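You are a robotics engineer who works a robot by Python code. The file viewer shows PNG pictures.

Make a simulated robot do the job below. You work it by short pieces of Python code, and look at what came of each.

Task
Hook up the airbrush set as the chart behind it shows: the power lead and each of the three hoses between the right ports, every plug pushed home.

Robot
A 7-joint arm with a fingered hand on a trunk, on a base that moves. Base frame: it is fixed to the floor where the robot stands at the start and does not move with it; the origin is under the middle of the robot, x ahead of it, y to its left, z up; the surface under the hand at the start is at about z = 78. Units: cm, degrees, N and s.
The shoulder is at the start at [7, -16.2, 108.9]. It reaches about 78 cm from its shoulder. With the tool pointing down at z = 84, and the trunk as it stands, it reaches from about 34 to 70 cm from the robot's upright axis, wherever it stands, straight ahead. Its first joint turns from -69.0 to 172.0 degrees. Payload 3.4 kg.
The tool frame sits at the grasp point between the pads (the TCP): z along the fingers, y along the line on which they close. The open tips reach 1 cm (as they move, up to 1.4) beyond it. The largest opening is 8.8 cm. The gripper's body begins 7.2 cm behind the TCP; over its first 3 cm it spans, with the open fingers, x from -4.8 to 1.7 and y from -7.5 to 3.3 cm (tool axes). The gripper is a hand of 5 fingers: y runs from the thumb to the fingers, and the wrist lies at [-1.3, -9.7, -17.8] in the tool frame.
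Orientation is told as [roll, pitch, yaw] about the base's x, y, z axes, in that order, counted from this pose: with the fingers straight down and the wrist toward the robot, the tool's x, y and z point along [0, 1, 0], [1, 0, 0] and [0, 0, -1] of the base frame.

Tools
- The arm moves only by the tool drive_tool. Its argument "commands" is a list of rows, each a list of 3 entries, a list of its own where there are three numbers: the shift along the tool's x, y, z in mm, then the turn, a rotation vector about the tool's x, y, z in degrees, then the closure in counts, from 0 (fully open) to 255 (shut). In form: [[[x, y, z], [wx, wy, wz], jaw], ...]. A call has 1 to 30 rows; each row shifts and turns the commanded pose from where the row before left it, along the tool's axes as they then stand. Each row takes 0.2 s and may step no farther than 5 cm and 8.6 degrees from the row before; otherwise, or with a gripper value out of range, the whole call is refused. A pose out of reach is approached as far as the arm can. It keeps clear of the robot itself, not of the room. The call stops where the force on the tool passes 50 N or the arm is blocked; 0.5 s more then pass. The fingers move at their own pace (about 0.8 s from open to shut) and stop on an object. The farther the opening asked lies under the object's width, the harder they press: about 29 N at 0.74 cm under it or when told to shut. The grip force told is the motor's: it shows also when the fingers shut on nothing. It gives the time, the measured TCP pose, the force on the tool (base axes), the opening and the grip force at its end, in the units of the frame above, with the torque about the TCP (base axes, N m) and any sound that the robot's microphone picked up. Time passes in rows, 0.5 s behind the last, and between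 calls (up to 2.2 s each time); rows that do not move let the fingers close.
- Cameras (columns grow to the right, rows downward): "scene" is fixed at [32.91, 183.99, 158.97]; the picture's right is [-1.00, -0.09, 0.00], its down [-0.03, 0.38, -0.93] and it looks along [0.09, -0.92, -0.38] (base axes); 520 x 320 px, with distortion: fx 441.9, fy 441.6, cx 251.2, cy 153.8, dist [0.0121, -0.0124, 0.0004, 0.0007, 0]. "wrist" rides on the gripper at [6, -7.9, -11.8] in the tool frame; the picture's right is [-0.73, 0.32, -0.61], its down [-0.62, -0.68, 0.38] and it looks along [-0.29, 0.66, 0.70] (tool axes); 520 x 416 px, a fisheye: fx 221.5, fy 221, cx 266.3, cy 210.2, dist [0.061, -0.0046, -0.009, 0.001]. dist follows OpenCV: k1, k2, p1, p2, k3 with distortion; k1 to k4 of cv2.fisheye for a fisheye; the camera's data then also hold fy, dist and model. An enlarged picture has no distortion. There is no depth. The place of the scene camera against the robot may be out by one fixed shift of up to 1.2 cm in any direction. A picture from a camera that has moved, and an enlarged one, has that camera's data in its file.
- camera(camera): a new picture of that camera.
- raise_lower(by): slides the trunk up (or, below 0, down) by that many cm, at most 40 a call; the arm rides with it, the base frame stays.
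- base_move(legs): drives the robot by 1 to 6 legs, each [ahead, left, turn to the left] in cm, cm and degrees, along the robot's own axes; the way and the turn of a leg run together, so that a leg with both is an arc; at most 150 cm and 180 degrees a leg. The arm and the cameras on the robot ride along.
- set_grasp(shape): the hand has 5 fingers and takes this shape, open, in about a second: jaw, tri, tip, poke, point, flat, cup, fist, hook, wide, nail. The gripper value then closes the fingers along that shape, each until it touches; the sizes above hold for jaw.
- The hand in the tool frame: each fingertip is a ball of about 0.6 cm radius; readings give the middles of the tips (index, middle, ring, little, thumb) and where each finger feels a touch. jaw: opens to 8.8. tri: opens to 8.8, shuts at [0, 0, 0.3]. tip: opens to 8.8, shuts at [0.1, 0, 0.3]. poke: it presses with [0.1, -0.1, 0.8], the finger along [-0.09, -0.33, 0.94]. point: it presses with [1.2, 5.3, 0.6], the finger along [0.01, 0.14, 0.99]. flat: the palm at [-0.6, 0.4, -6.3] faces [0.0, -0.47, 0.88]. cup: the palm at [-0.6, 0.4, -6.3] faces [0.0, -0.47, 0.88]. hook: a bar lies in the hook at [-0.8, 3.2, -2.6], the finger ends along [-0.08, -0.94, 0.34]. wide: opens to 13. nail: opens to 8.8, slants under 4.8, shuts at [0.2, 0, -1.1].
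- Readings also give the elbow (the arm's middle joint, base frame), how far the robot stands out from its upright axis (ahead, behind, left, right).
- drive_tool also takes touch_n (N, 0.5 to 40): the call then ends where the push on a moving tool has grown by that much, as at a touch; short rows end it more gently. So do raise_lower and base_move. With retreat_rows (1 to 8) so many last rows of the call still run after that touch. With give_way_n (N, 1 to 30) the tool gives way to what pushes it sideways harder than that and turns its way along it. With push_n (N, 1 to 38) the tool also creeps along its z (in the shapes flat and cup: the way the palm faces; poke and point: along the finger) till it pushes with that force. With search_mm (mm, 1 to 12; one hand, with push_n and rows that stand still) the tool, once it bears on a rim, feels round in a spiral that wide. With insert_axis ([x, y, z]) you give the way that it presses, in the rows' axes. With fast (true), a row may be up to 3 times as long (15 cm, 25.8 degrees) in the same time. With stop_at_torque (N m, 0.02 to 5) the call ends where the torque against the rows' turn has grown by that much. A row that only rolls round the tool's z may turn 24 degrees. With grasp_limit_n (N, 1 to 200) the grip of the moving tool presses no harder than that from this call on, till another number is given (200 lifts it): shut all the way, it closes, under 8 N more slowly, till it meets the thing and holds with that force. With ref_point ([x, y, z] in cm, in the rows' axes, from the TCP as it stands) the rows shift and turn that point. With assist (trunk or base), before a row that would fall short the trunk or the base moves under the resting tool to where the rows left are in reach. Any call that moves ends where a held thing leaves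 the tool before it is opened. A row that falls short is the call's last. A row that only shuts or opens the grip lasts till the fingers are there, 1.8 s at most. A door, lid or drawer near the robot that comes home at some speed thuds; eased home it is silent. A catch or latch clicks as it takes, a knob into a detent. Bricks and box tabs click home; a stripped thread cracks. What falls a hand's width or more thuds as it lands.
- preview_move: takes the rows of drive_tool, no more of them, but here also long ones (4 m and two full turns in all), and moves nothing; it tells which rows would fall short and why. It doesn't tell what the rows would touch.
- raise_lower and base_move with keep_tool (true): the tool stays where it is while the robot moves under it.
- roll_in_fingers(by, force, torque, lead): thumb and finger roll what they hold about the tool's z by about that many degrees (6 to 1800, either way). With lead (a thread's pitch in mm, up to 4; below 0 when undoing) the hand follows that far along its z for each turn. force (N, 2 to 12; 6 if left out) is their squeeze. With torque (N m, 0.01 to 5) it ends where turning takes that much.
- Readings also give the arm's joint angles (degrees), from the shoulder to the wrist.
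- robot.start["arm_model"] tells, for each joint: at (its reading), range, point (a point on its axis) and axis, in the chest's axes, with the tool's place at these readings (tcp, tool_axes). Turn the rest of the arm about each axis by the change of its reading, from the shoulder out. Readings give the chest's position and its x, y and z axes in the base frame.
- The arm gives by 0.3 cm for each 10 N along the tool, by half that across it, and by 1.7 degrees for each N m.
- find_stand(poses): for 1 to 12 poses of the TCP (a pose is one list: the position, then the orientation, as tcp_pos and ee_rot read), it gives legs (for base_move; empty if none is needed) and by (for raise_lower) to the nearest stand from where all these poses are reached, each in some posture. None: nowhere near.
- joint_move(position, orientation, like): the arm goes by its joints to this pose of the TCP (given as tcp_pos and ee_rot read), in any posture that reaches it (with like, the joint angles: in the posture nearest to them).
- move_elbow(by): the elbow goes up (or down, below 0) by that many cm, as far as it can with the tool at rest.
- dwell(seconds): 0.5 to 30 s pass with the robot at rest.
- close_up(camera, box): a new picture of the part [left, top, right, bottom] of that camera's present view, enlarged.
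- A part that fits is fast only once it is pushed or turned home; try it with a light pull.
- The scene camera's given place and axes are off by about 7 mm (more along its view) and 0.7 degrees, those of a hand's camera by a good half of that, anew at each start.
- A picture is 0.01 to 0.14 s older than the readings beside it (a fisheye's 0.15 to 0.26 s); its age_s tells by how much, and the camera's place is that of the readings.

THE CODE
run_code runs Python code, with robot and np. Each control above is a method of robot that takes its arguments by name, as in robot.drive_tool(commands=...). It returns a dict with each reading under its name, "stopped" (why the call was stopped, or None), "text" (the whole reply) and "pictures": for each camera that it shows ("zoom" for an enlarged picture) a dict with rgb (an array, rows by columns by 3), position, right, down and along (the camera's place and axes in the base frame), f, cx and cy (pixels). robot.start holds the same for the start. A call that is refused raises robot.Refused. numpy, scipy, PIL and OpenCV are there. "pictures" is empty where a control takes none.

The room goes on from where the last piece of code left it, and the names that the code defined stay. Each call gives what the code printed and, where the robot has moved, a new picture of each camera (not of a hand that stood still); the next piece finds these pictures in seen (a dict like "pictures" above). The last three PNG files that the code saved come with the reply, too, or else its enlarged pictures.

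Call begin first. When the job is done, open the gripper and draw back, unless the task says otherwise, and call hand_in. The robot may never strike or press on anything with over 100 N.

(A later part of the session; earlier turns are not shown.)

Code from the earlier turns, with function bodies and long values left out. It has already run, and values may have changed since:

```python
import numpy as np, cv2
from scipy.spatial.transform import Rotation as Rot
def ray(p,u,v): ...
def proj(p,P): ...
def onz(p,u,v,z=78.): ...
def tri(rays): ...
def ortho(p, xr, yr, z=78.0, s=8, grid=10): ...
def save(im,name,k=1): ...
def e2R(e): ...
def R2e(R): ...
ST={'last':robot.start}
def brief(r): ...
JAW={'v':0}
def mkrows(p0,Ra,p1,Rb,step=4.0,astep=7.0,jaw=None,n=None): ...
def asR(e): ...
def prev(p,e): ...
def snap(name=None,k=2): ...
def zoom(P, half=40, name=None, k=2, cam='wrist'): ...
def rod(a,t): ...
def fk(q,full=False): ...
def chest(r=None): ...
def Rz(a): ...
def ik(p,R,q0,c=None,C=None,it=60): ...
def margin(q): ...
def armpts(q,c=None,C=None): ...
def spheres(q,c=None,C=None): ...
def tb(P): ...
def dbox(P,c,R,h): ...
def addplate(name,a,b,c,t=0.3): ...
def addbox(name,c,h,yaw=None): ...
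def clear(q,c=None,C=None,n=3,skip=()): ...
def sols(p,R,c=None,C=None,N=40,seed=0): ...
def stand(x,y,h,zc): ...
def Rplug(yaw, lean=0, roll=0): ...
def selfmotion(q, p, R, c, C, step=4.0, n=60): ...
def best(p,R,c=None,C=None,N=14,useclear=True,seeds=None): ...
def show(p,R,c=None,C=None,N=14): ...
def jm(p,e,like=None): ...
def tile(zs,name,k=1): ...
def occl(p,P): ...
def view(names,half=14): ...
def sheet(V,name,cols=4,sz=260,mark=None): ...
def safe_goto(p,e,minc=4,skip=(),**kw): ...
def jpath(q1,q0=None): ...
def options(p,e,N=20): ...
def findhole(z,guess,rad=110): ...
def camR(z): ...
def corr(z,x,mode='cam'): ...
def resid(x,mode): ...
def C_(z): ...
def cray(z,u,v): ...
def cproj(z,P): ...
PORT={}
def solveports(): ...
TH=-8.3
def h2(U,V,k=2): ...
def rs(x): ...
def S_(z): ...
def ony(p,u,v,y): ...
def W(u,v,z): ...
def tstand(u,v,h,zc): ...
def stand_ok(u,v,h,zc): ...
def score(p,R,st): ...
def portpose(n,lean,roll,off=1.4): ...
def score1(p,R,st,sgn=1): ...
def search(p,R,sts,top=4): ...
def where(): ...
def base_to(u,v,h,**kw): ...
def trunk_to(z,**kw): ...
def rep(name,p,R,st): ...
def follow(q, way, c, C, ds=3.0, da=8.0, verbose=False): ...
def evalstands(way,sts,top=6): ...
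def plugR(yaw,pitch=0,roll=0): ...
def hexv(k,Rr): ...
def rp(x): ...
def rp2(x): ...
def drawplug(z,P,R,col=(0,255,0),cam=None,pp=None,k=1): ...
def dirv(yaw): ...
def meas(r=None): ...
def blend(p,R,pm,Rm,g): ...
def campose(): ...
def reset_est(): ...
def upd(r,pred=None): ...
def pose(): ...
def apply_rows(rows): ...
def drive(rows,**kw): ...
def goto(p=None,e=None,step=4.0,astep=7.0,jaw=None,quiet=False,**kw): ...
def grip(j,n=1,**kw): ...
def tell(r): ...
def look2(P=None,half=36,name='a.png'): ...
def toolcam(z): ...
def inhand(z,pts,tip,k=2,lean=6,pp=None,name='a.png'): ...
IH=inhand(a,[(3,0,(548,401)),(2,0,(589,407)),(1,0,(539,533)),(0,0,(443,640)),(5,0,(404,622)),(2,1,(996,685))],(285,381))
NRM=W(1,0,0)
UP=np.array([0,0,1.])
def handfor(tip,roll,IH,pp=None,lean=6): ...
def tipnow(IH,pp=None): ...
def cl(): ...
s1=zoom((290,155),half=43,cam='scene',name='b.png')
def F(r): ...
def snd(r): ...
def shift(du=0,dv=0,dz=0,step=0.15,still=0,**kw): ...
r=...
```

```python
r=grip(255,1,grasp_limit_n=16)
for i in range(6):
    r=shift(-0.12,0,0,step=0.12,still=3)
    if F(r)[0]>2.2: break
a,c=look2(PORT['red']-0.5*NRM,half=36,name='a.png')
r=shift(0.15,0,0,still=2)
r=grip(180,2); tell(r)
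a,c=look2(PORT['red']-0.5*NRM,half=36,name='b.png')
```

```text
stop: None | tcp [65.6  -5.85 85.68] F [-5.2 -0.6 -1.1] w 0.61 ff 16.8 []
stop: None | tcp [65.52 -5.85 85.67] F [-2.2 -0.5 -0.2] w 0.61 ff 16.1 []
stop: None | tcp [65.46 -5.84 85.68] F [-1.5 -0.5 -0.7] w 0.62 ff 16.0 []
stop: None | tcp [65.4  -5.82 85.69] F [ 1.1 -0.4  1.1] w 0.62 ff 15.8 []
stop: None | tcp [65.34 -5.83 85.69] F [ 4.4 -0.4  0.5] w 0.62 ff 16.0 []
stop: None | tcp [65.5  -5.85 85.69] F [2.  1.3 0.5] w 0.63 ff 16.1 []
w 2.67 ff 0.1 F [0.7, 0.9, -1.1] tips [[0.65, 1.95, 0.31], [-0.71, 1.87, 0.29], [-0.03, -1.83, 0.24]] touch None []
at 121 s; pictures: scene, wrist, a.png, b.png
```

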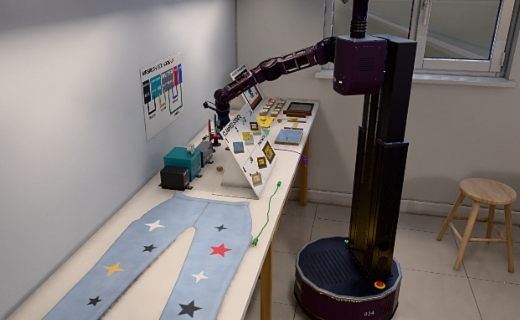

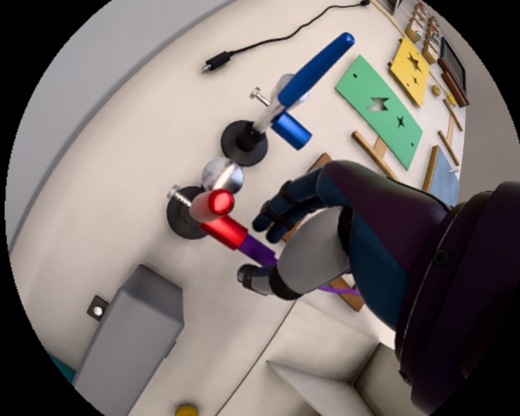

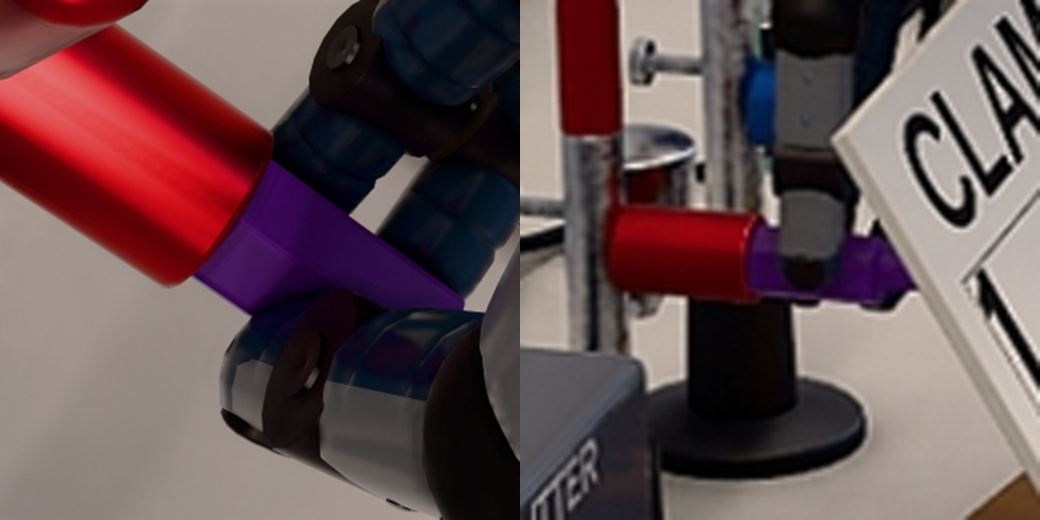

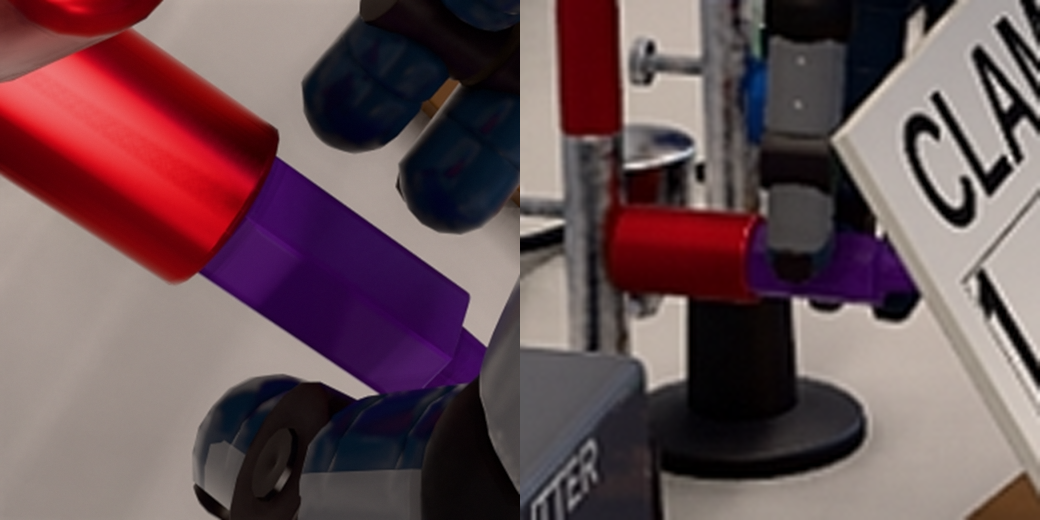

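```python
p0,Rn=pose()
r=goto(p0-Rn[:,2]*3.0-NRM*0.8,None,step=1.0); cl()
trunk_to(142); cl()
r=safe_goto(W(56,-20,102),Rplug(TH,6,28),step=3)
for e,pp in [(Rplug(TH-90,0,15),W(36,-16,100))]:
    prev(pp,e)
```

```text
t 122.6 stop None pos [62.78, -16.43, 88.29] rot [1.8, 28.2, -101.4] F [0.4, 0.3, -0.9] T [0.02, 0.01, 0.0] w 2.67 ff 0.0
   q [72.7, 39.3, -100.8, 53.6, -96.1, 69.9, -42.3] elb [39.58, -25.97, 119.81] base [-0.41, -2.92, 17.1] chest [-0.18, -3.15, 127.99]
[(3.7, 'thumb', 'red'), (4.0, 'palm', 'blue'), (4.6, 'palm', 'red'), (5.1, 'flange', 'red')]
t 124.8 stop None pos [62.91, -16.42, 102.16] rot [1.8, 28.1, -101.5] F [0.1, -0.4, 0.7] T [0.0, -0.02, -0.05] w 2.67 ff 0.1
   q [72.6, 39.0, -101.2, 52.8, -95.7, 69.6, -42.7] elb [39.39, -25.68, 133.92] base [-0.41, -2.92, 17.1] chest [-0.1, -3.11, 142.1]
[(10.2, 'fing', 'sign'), (10.8, 'palm', 'sign'), (10.9, 'fing', 'red'), (11.0, 'fing', 'blue')]
t 126.7 stop None pos [52.51, -27.74, 102.25] rot [6.0, 27.9, -97.9] F [0.4, -0.2, -1.0] T [0.01, 0.03, -0.02] w 2.67 ff 0.0
   q [70.6, 69.1, -104.8, 90.9, -109.7, 61.9, -31.0] elb [31.37, -39.36, 136.69] base [-0.41, -2.92, 17.1] chest [-0.15, -3.16, 142.1]
every row is in reach
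fingertips at the last pose, as now bent (base frame): [[31.5, -21.4, 99.2], [31.7, -20.0, 99.2], [33.1, -18.8, 104.6], [33.1, -17.9, 105.2], [35.2, -21.2, 100.3]]
at 127 s; pictures: scene, wrist
```

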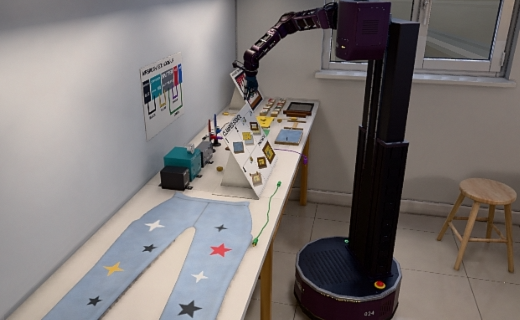

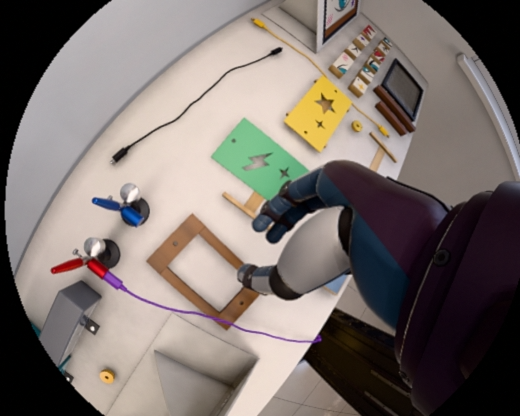

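```python
o,d=ray(S_(s1),*h2(720,456)); 
for vv in (-8,-11,-14):
    t=(vv-tb(o)[1])/tb(d)[1]; print(np.round(tb(o+t*d),1))
p=snap(); print(tb(tri([(o,d),cray(p,321,339.5)])[0]))
def Rdown(az,lean=6):
    # plug points down; fingers point along table direction az
    z=W(np.cos(np.radians(az)),np.sin(np.radians(az)),0); x=-UP; R=np.stack([x,np.cross(z,x),z],1)
    return R@Rot.from_euler('y',lean,degrees=True).as_matrix().T
Rd=Rdown(-20); print(np.round(Rd,2),np.round(Rd.T@-UP,2))
Pd=W(24.3,-11,71.5)
for st in [(-25,0,0,100),(-20,-10,30,100),(-15,-20,60,100),(-10,-30,60,105),(-10,-30,90,105),(-25,10,0,110)]:
    for az in (-30,10):
        print(st,az)
        for s,q,n in best(Pd,Rdown(az),*tstand(*st),N=14,useclear=False)[:3]: print('    ',np.round(q).astype(int),round(s))
```

```text
[23.6 -8.  73.3]
[ 23.9 -11.   71.9]
[ 24.2 -14.   70.6]
[ 22.85664776 -11.57601828  72.80421532]
[[ 0.09  0.47  0.88]
 [-0.05  0.88 -0.47]
 [-0.99  0.    0.1 ]] [ 0.99  0.   -0.1 ]
(-25, 0, 0, 100) -30
     [ -9  11 -22 112 -70 -18 -19] 32
     [ -13   -7   -6  112 -144    6   43] 16
     [  38   41  -92  112  119   74 -165] 7
(-25, 0, 0, 100) 10
     [  44   57  -93  103   69   38 -108] 41
(-20, -10, 30, 100) -30
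     [-21  24 -28 123 -84 -59  -4] 21
     [ -29  -17    5  123   59   10 -166] 6
(-20, -10, 30, 100) 10
     [-37  24   5 123 -16  13 -55] 21
     [-37  19   9 123 141 -16 146] 21
     [ 160  115  139  123   83   49 -139] 8
(-15, -20, 60, 100) -30
     [ -35   -1   -9  126 -100  -59   -3] 18
     [ -35  -23    6  126   63   36 -172] 0
(-15, -20, 60, 100) 10
     [-50  -7  19 129 -14  17 -69] 15
     [-49  49 -23 129 -97 -66  26] 15
     [-49 -11  22 129 152 -18 124] 12
(-10, -30, 60, 105) -30
     [ -21  -12  -16  102 -114  -66    4] 11
     [ -22  -19   -9  102   58   59 -172] 0
(-10, -30, 60, 105) 10
     [ -31   23  -28  116 -103  -50   16] 28
     [ -38    3   -9  116   52   28 -148] 24
(-10, -30, 90, 105) -30
     [ -30  -15    8  113 -106  -71    7] 8
     [ -28  -22   15  113   68   62 -170] 1
(-10, -30, 90, 105) 10
     [ -52   -9   12  119   51   39 -135] 14
     [ -52   -8   11  119 -128  -40   44] 14
(-25, 10, 0, 110) -30
     [  -4   30  -31   88 -115  -32   49] 49
     [  -7   24  -22   88   51   26 -123] 47
     [-10   0   9  88 137 -23 130] 23
(-25, 10, 0, 110) 10
     [  9  44 -40  68   2  51 -56] 30
at 127 s; pictures: none, as the robot has not moved
```

```python
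way=[pose(),(W(45,-16,100),Rplug(TH,6,28)),(W(33,-11,97),Rplug(TH+10,6,20)),(W(31.5,-10.5,96),Rplug(TH+10,6,20))]
print(follow(np.array(ST['last']['joint angles']),way,*chest(),verbose=True))
prev(W(32,-12,99),Rplug(TH+10,6,20))
```

```text
0 [  70   71 -116  114 -126   62   -3] 19 (12.3, 'thumb', 'sign')
     1 [  69   50 -134  128 -142   76   28] 5 (13.2, 'cam', 'sign')
     2 [  66   47 -134  127 -144   77   31] 4 (13.9, 'cam', 'sign')
((4.04853415819143, 2), (12.3, 'thumb', 'sign'), array([  65.96827752,   47.13105981, -133.81544007,  127.35415909,
       -144.04076395,   76.95146584,   31.25976419]))
every row is in reach
fingertips at the last pose, as now bent (base frame): [[30.8, -18.1, 98.2], [29.4, -18.1, 98.0], [27.5, -17.4, 103.3], [26.5, -17.5, 103.8], [30.0, -14.6, 99.5]]
at 127 s; pictures: scene, wrist
```

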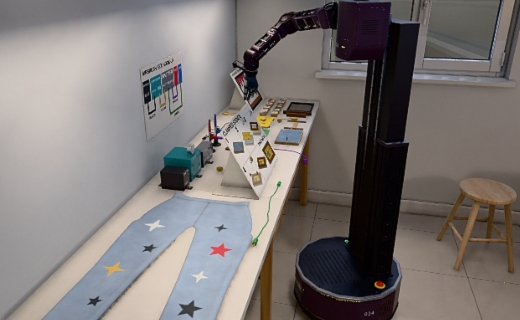

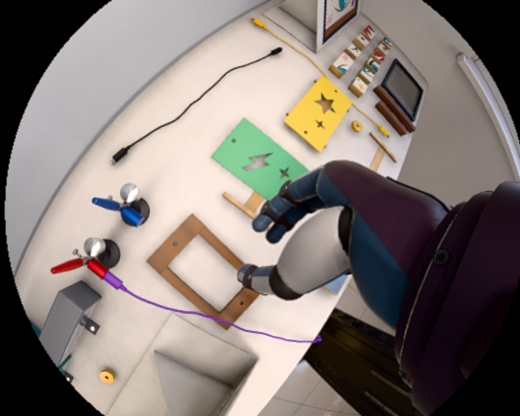

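```python
way=[(W(31.5,-10.5,79.5),Rplug(TH+10,0,20)),(W(32,-11,86),Rplug(TH+10,0,25)),(W(42,-19,86),Rplug(TH-45,0,25)),(W(44,-22,81),Rplug(TH-45,0,25))]
o=evalstands(way,[(u,v,h,z) for u in (-16,-8) for v in (-12,-3,8) for h in (0,25) for z in (120,128)])
```

```text
(-16, 8, 25, 128) [  67   63 -122   93 -121   54  -25] worst 20 seg 1 (7.6, 'cam', 'sign')
   (-8, 8, 25, 128) [  61   68 -122  109 -135   59   -9] worst 18 seg 0 (7.6, 'cam', 'sign')
   (-16, -3, 25, 128) [  70   47 -123   92 -117   61  -14] worst 18 seg 0 (7.6, 'cam', 'sign')
   (-16, -12, 25, 128) [  72   32 -124   85 -109   63   -9] worst 17 seg 0 (7.6, 'cam', 'sign')
   (-8, 8, 0, 128) [  72   37 -126   98 -126   63  -19] worst 17 seg 1 (7.6, 'cam', 'sign')
   (-8, -12, 0, 128) [  73    2 -130   83 -109   66   -6] worst 15 seg 0 (7.6, 'cam', 'sign')
at 127 s; pictures: none, as the robot has not moved
```

```python
base_to(-12,0,25)
r=safe_goto(W(30,-12,101),Rplug(TH+8,0,20),step=3)
assert r
trunk_to(128); cl()
p=snap('a.png'); za=zoom(W(31,-10.5,79),half=60,name='b.png'); s1=zoom((290,155),half=43,cam='scene',name='c.png')
```

```text
t 128.6 stop None pos [41.01, -23.18, 102.26] rot [5.9, 27.9, -97.9] F [-0.1, -0.3, 0.6] T [-0.01, -0.01, 0.01] w 2.67 ff 0.1
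   q [70.6, 69.1, -104.8, 90.8, -109.6, 61.9, -31.1] elb [19.5, -34.3, 136.69] base [-11.74, 1.75, 17.0] chest [-11.57, 1.26, 142.09]
   stand [-11.9   0.   25.3 142.1]
t 130.1 stop None pos [28.06, -15.94, 101.09] rot [0.2, 19.8, -90.4] F [0.4, -0.3, -0.3] T [-0.01, 0.07, 0.02] w 2.67 ff 0.2
   q [69.7, 66.1, -113.5, 119.0, -124.2, 76.1, -7.8] elb [20.8, -33.7, 135.64] base [-11.74, 1.75, 17.0] chest [-11.58, 1.5, 142.22]
t 132.5 stop None pos [27.94, -16.02, 86.85] rot [0.2, 20.0, -90.5] F [0.0, -0.5, -0.5] T [0.02, 0.02, 0.02] w 2.67 ff 0.1
   q [70.9, 66.0, -114.8, 119.0, -123.9, 75.7, -7.5] elb [20.52, -33.81, 121.79] base [-11.74, 1.75, 17.0] chest [-11.78, 1.5, 127.86]
[(9.6, 'cam', 'sign'), (13.1, 'thumb', 'sign'), (14.1, 'fing', 'sign'), (14.7, 'flange', 'sign')]
at 133 s; pictures: scene, wrist, a.png, b.png, c.png
```

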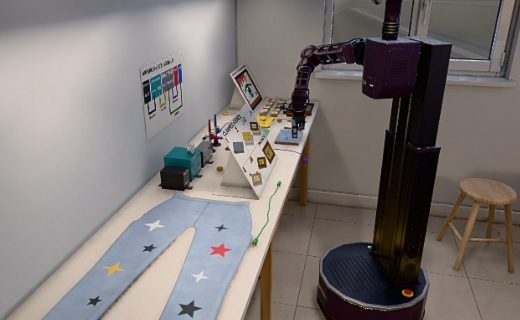

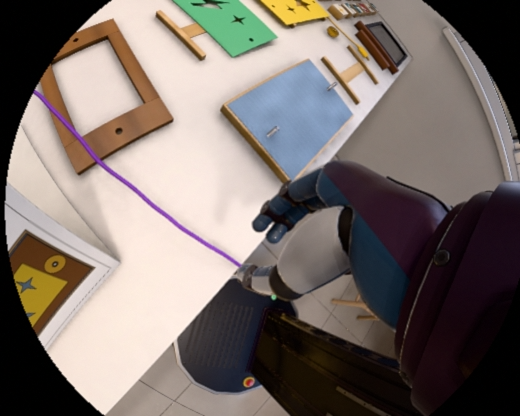

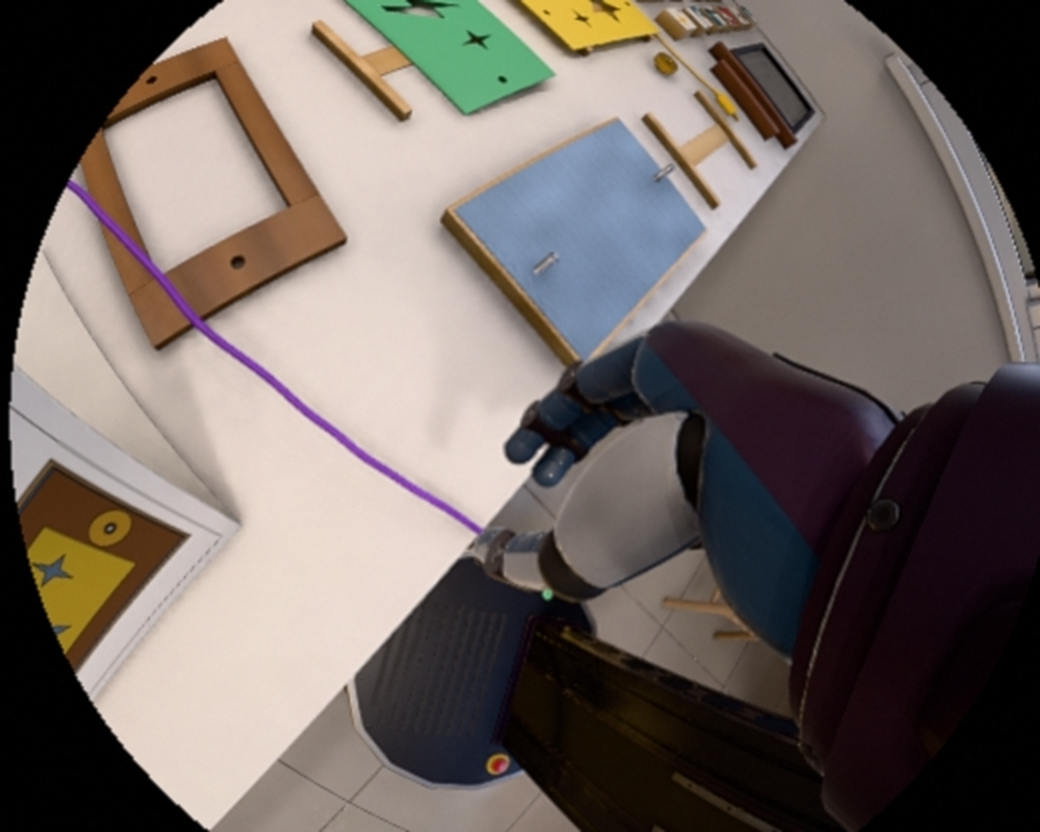

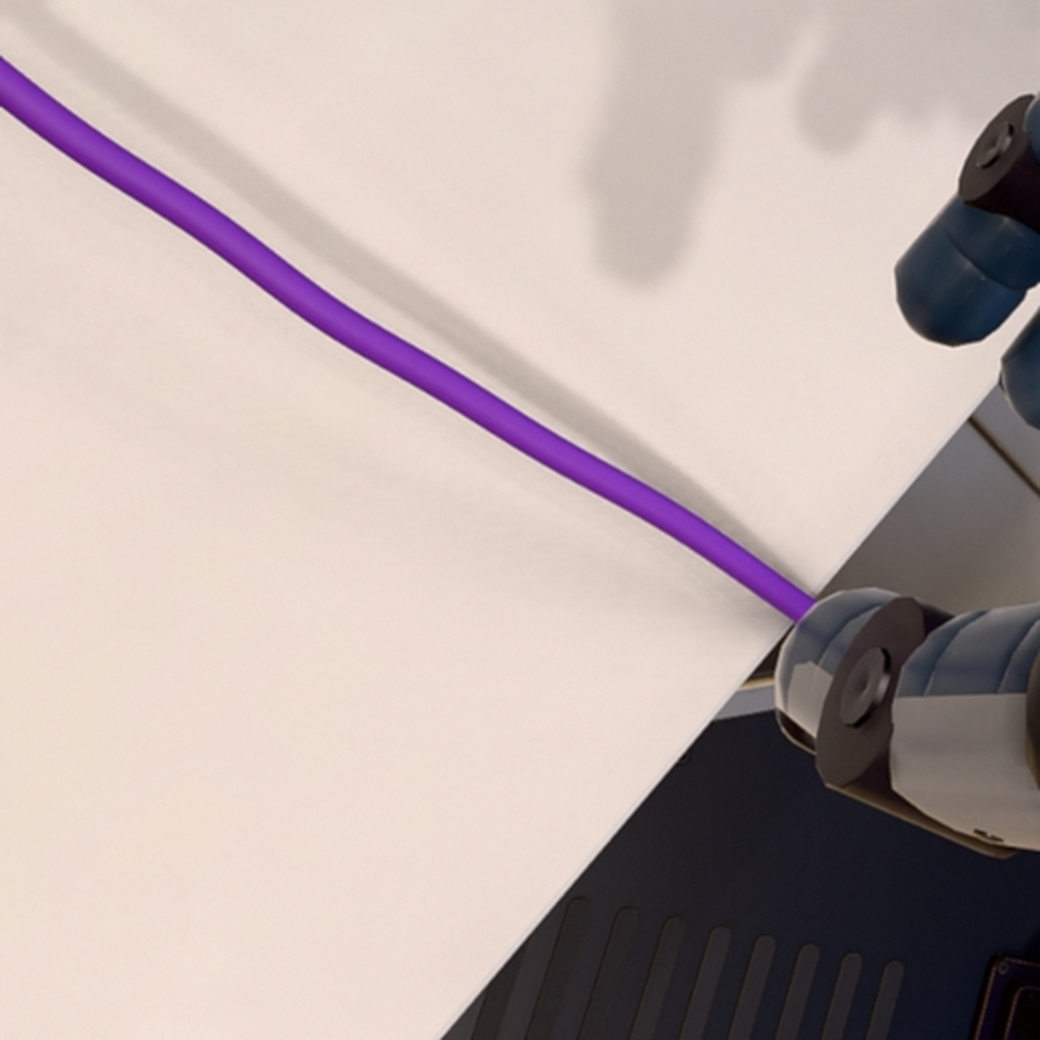

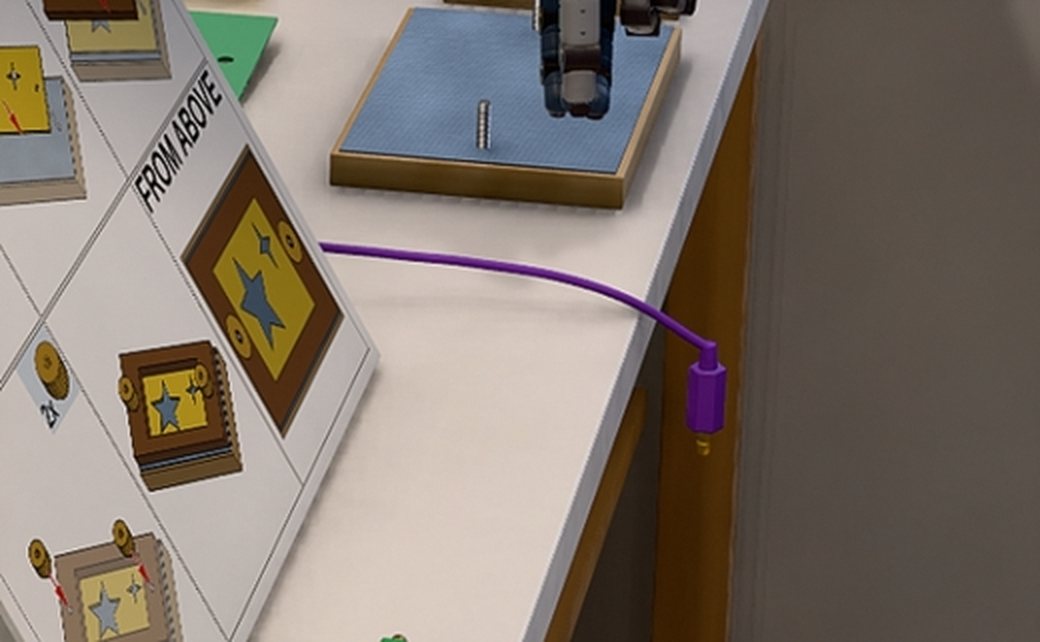

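```python
wpts=[(0,75),(130,173),(240,250),(340,325),(480,408),(580,470),(680,522),(790,598)]
spts=[(330,246),(420,255),(500,266),(560,279),(610,294),(650,312),(700,343)]
def dense(pts,n=200):
    pts=np.array(pts,float); t=np.linspace(0,len(pts)-1,n); return np.stack([np.interp(t,range(len(pts)),pts[:,i]) for i in (0,1)],1)
SR=[ray(S_(s1),*h2(*q)) for q in dense(spts)]
for w in wpts:
    rw=cray(za,*h2(*w)); b=min([tri([rw,s]) for s in SR],key=lambda x:x[1][0]); print(np.round(tb(b[0]),2),round(b[1][0],2))
```

```text
[38.46 -9.25 80.45] 0.01
[36.93 -9.43 80.33] 0.02
[35.54 -9.66 80.18] 0.02
[34.2  -9.82 80.02] 0.01
[ 32.37 -10.27  79.67] 0.01
[ 30.9  -10.61  79.3 ] 0.01
[ 29.38 -11.08  78.76] 0.01
[ 27.23 -11.53  77.82] 0.0
at 133 s; pictures: none, as the robot has not moved
```

```python
Rc=Rplug(TH+13,5,20); Pc=W(33,-10.1,79.8)-Rc@[0,0,0.3]
r=safe_goto(Pc-Rc[:,2]*3,Rc,step=2,jaw=195,skip=('table',)); assert r
r=goto(Pc,Rc,step=0.5,touch_n=4); cl()
a=zoom(Pc,half=45)
r=grip(255,2,grasp_limit_n=7); tell(r)
b=zoom(Pc,half=45); tile([a,b],'a.png')
```

```text
t 133.6 stop None pos [31.16, -15.77, 82.87] rot [4.8, 19.9, -85.0] F [0.1, 1.0, -0.7] T [-0.01, 0.03, 0.0] w 2.16 ff 0.0
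   q [66.3, 61.0, -115.3, 109.1, -130.6, 68.6, -9.3] elb [21.79, -31.54, 119.98] base [-11.74, 1.75, 17.0] chest [-11.75, 1.49, 127.86]
t 135.8 stop None pos [31.11, -14.83, 79.98] rot [4.8, 19.9, -85.0] F [0.2, 0.8, -0.2] T [0.01, 0.02, 0.01] w 2.06 ff 0.0
   q [62.6, 56.5, -115.1, 103.8, -132.0, 66.1, -7.6] elb [22.52, -30.27, 117.72] base [-11.74, 1.75, 17.0] chest [-11.74, 1.5, 127.85]
[(4.8, 'cam', 'sign'), (7.5, 'thumb', 'sign'), (8.8, 'fing', 'sign'), (9.4, 'flange', 'sign')]
w 0.0 ff 7.1 F [1.1, -0.1, 0.0] tips [[0.84, 0.04, 0.31], [-0.72, 0.21, 0.48], [-0.02, -0.7, 0.42]] touch None []
at 138 s; pictures: scene, wrist, a.png
```

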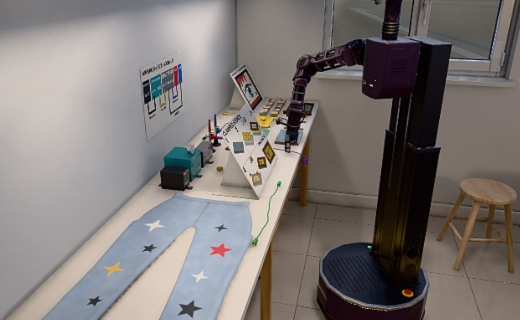

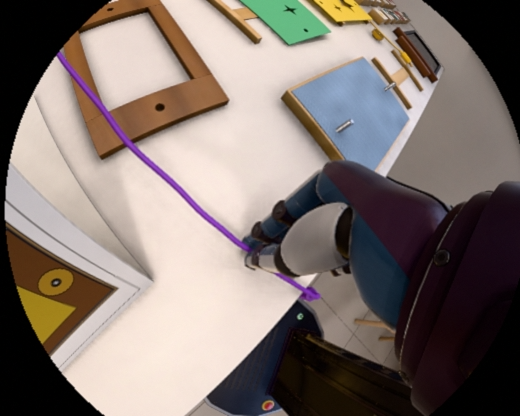

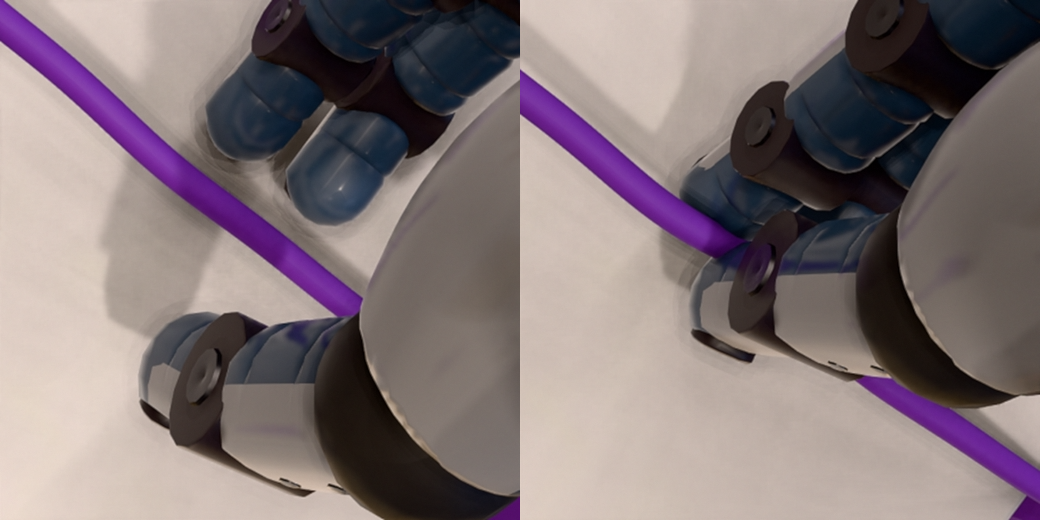

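```python
r=shift(0,0,4,step=0.7); tell(r)
b=zoom(pose()[0],half=45); s1=zoom((290,150),half=43,cam='scene',name='c.png'); save(b['rgb'],'a.png',1.5)
```

```text
stop: None | tcp [ 32.98 -10.24  84.06] F [ 1.1  1.  -1.1] w 0.0 ff 7.0 []
w 0.0 ff 7.0 F [1.2, 0.8, -1.1] tips [[0.65, -0.02, 0.3], [-0.82, 0.27, 0.47], [-0.1, -0.71, 0.4]] touch None []
at 140 s; pictures: scene, wrist, c.png, a.png
```

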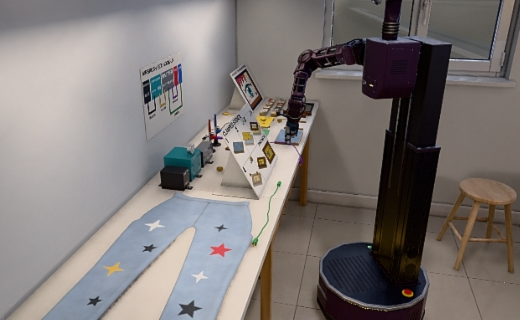

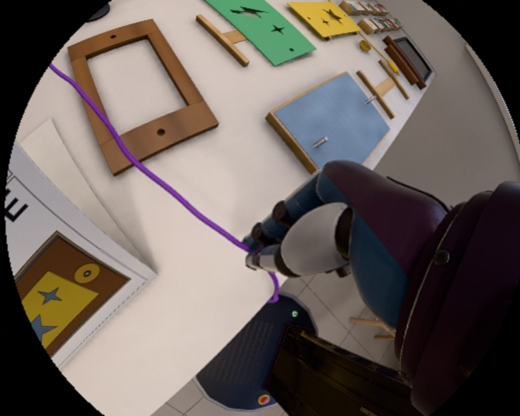

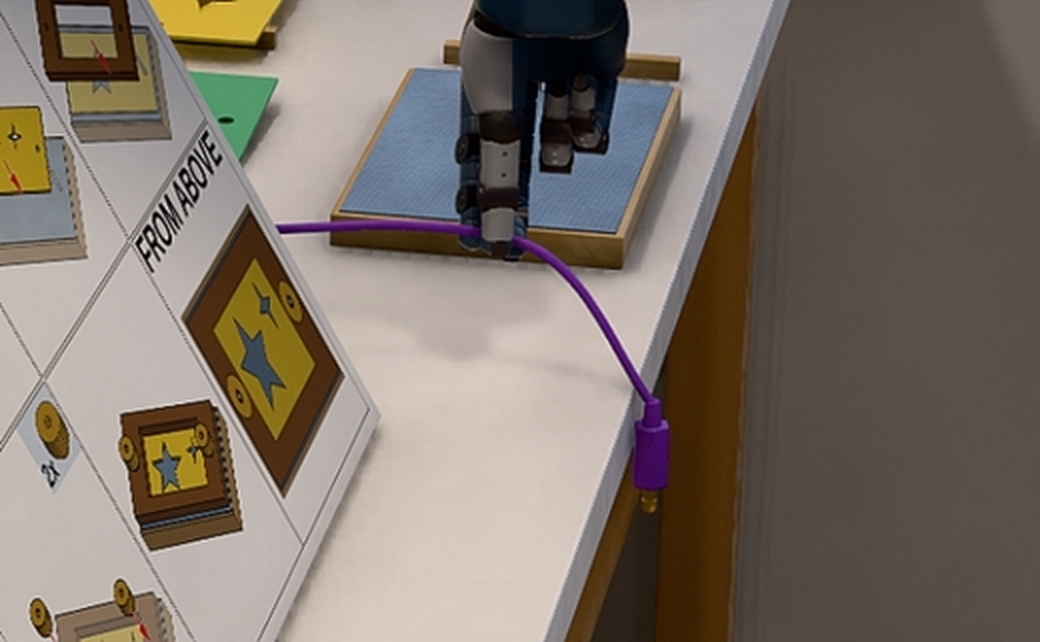

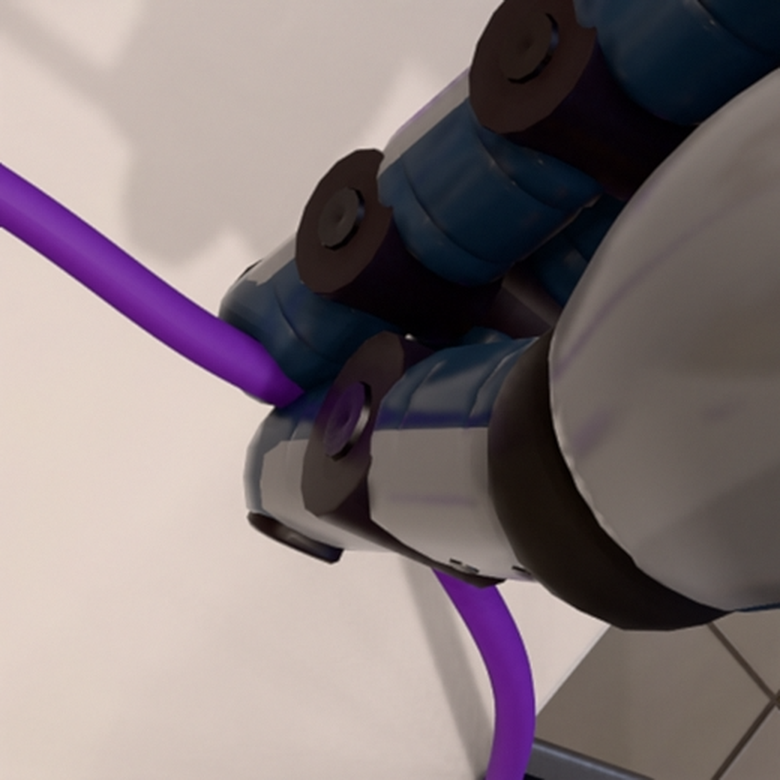

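```python
r=upd(robot.raise_lower(by=9,touch_n=4)); brief(r)
s1=zoom((290,145),half=43,cam='scene',name='a.png')
z=pose()[0][2]
r=safe_goto(W(39,-17,z),Rplug(TH-30,5,25),step=0.8,astep=3)
s1=zoom((285,145),half=43,cam='scene',name='b.png'); p=snap('c.png')
```

```text
t 147.4 stop the force on the tool changed by as much as was asked; the commanded pose is now the measured one pos [31.39, -14.76, 93.0] rot [4.8, 19.9, -85.1] F [2.8, -0.5, -1.2] T [0.0, -0.02, 0.0] w 0.0 ff 6.7
   q [67.9, 60.4, -114.5, 110.9, -129.2, 71.2, -8.8] elb [22.27, -31.62, 129.2] base [-11.74, 1.75, 17.0] chest [-11.59, 1.44, 136.64]
t 151.5 stop None pos [36.21, -22.35, 92.91] rot [5.4, 24.8, -128.0] F [0.5, -0.1, 0.4] T [0.0, 0.01, 0.02] w 0.0 ff 7.2
   q [64.6, 66.2, -105.9, 95.1, -111.2, 65.1, 6.3] elb [20.14, -33.94, 129.56] base [-11.74, 1.75, 17.0] chest [-11.64, 1.41, 136.56]
at 152 s; pictures: scene, wrist, a.png, b.png, c.png
```

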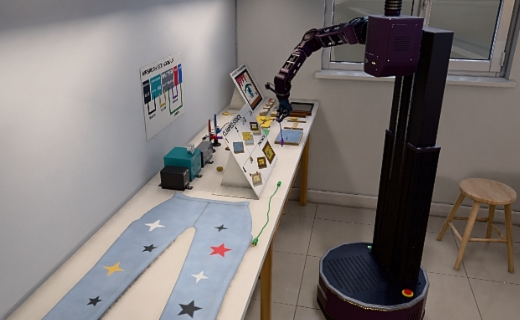

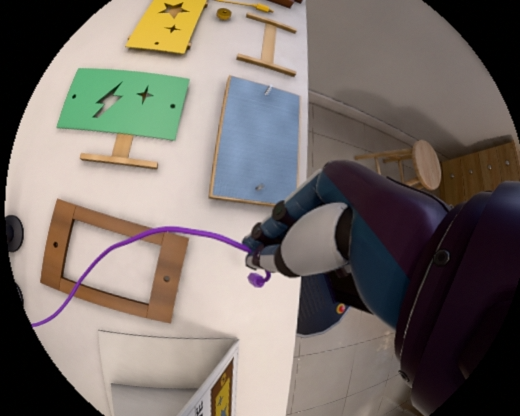

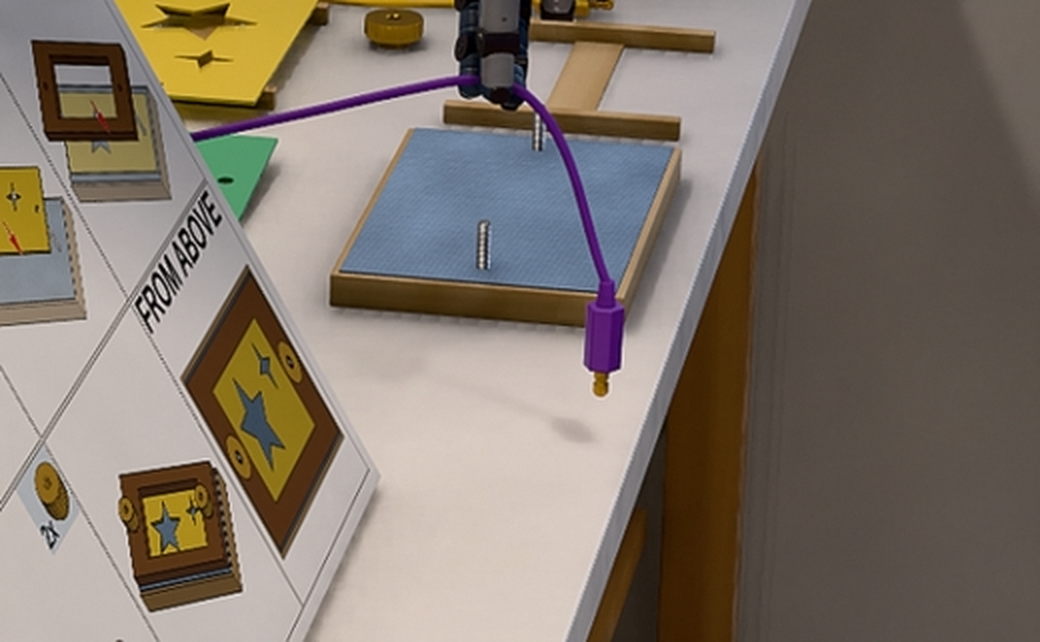

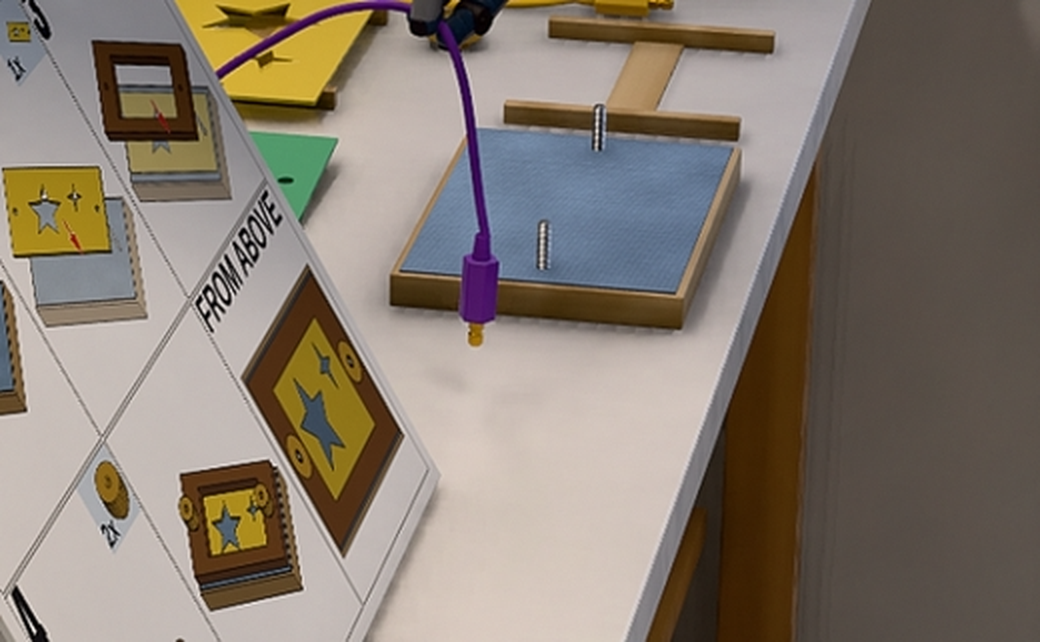

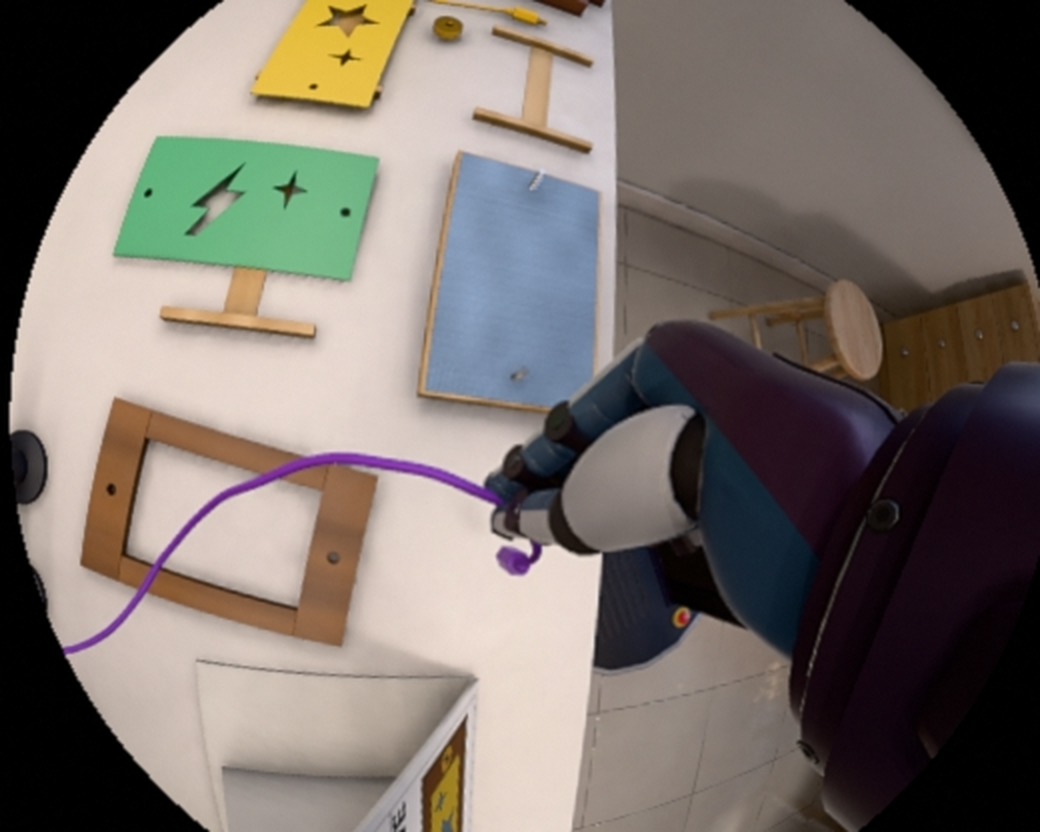

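```python
T,e=tri([ray(S_(s1),*h2(475,344)),cray(p,507/2,558/2)]); print(tb(T),e)
off=pose()[0]-T; print(tb(off))
Rl=pose()[1]
P1=W(36.5,-10.5,78.4)+off
r=goto(P1,None,step=0.7)
r=shift(1.0,-2.5,-1.6,step=0.4)
r=shift(0.8,-1.6,-2.6,step=0.4)
s1=zoom((285,148),half=43,cam='scene',name='a.png')
```

```text
[ 35.91872873 -12.49296158  80.62856795] [0.6693062422588723, 0.6693062422588748]
[ 2.99978005 -4.48371759 12.27194345]
t 154.9 stop None pos [36.93, -20.56, 90.74] rot [5.4, 24.7, -127.9] F [0.4, 0.1, 0.2] T [0.05, 0.02, -0.03] w 0.0 ff 7.6
   q [62.5, 61.1, -105.7, 90.1, -111.3, 63.5, 7.3] elb [21.42, -31.49, 127.84] base [-11.74, 1.75, 17.0] chest [-11.62, 1.43, 136.56]
stop: None | tcp [ 40.41 -17.51  89.09] F [0.5 0.3 0.2] w 0.0 ff 6.7 []
stop: None | tcp [ 41.18 -19.1   86.5 ] F [-0.4  0.9 -0.4] w 0.0 ff 6.6 []
at 159 s; pictures: scene, wrist, a.png
```

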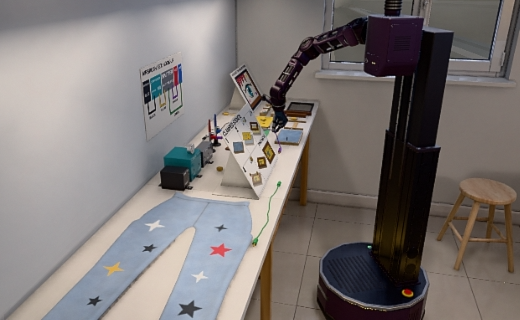

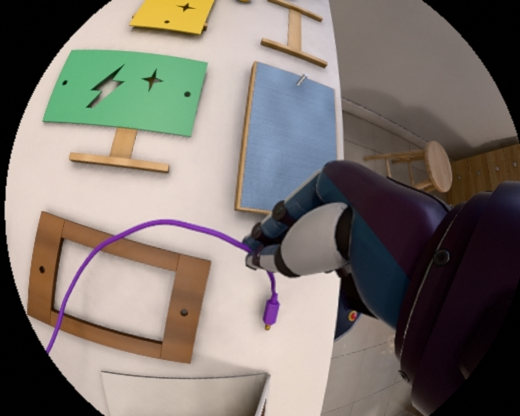

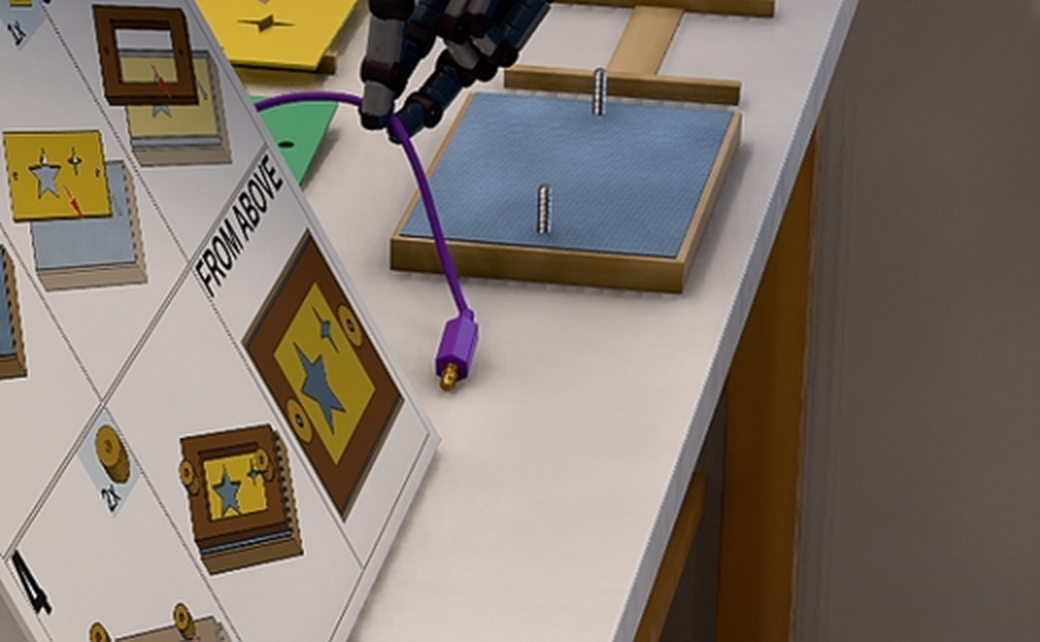

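```python
r=shift(2.4,-2.0,-3.6,step=0.4,touch_n=4)
r=grip(185,3); tell(r)
r=upd(robot.raise_lower(by=7)); brief(r)
s1=zoom((285,148),half=43,cam='scene',name='a.png'); p=snap('b.png')
```

```text
stop: None | tcp [ 43.55 -21.09  82.88] F [-0.3 -0.3 -0.3] w 0.0 ff 6.9 []
w 2.56 ff 0.0 F [0.0, 0.5, -0.9] tips [[0.79, 1.74, 0.32], [-0.82, 1.79, 0.31], [-0.01, -1.98, 0.17]] touch None []
t 164.7 stop None pos [40.1, -27.0, 89.73] rot [5.2, 24.9, -128.1] F [0.4, 0.3, -0.1] T [0.0, 0.01, 0.01] w 2.56 ff 0.1
   q [52.4, 51.0, -105.9, 56.5, -98.0, 49.0, -16.1] elb [21.99, -27.96, 129.95] base [-11.74, 1.75, 17.0] chest [-11.61, 1.53, 143.64]
at 165 s; pictures: scene, wrist, a.png, b.png
```

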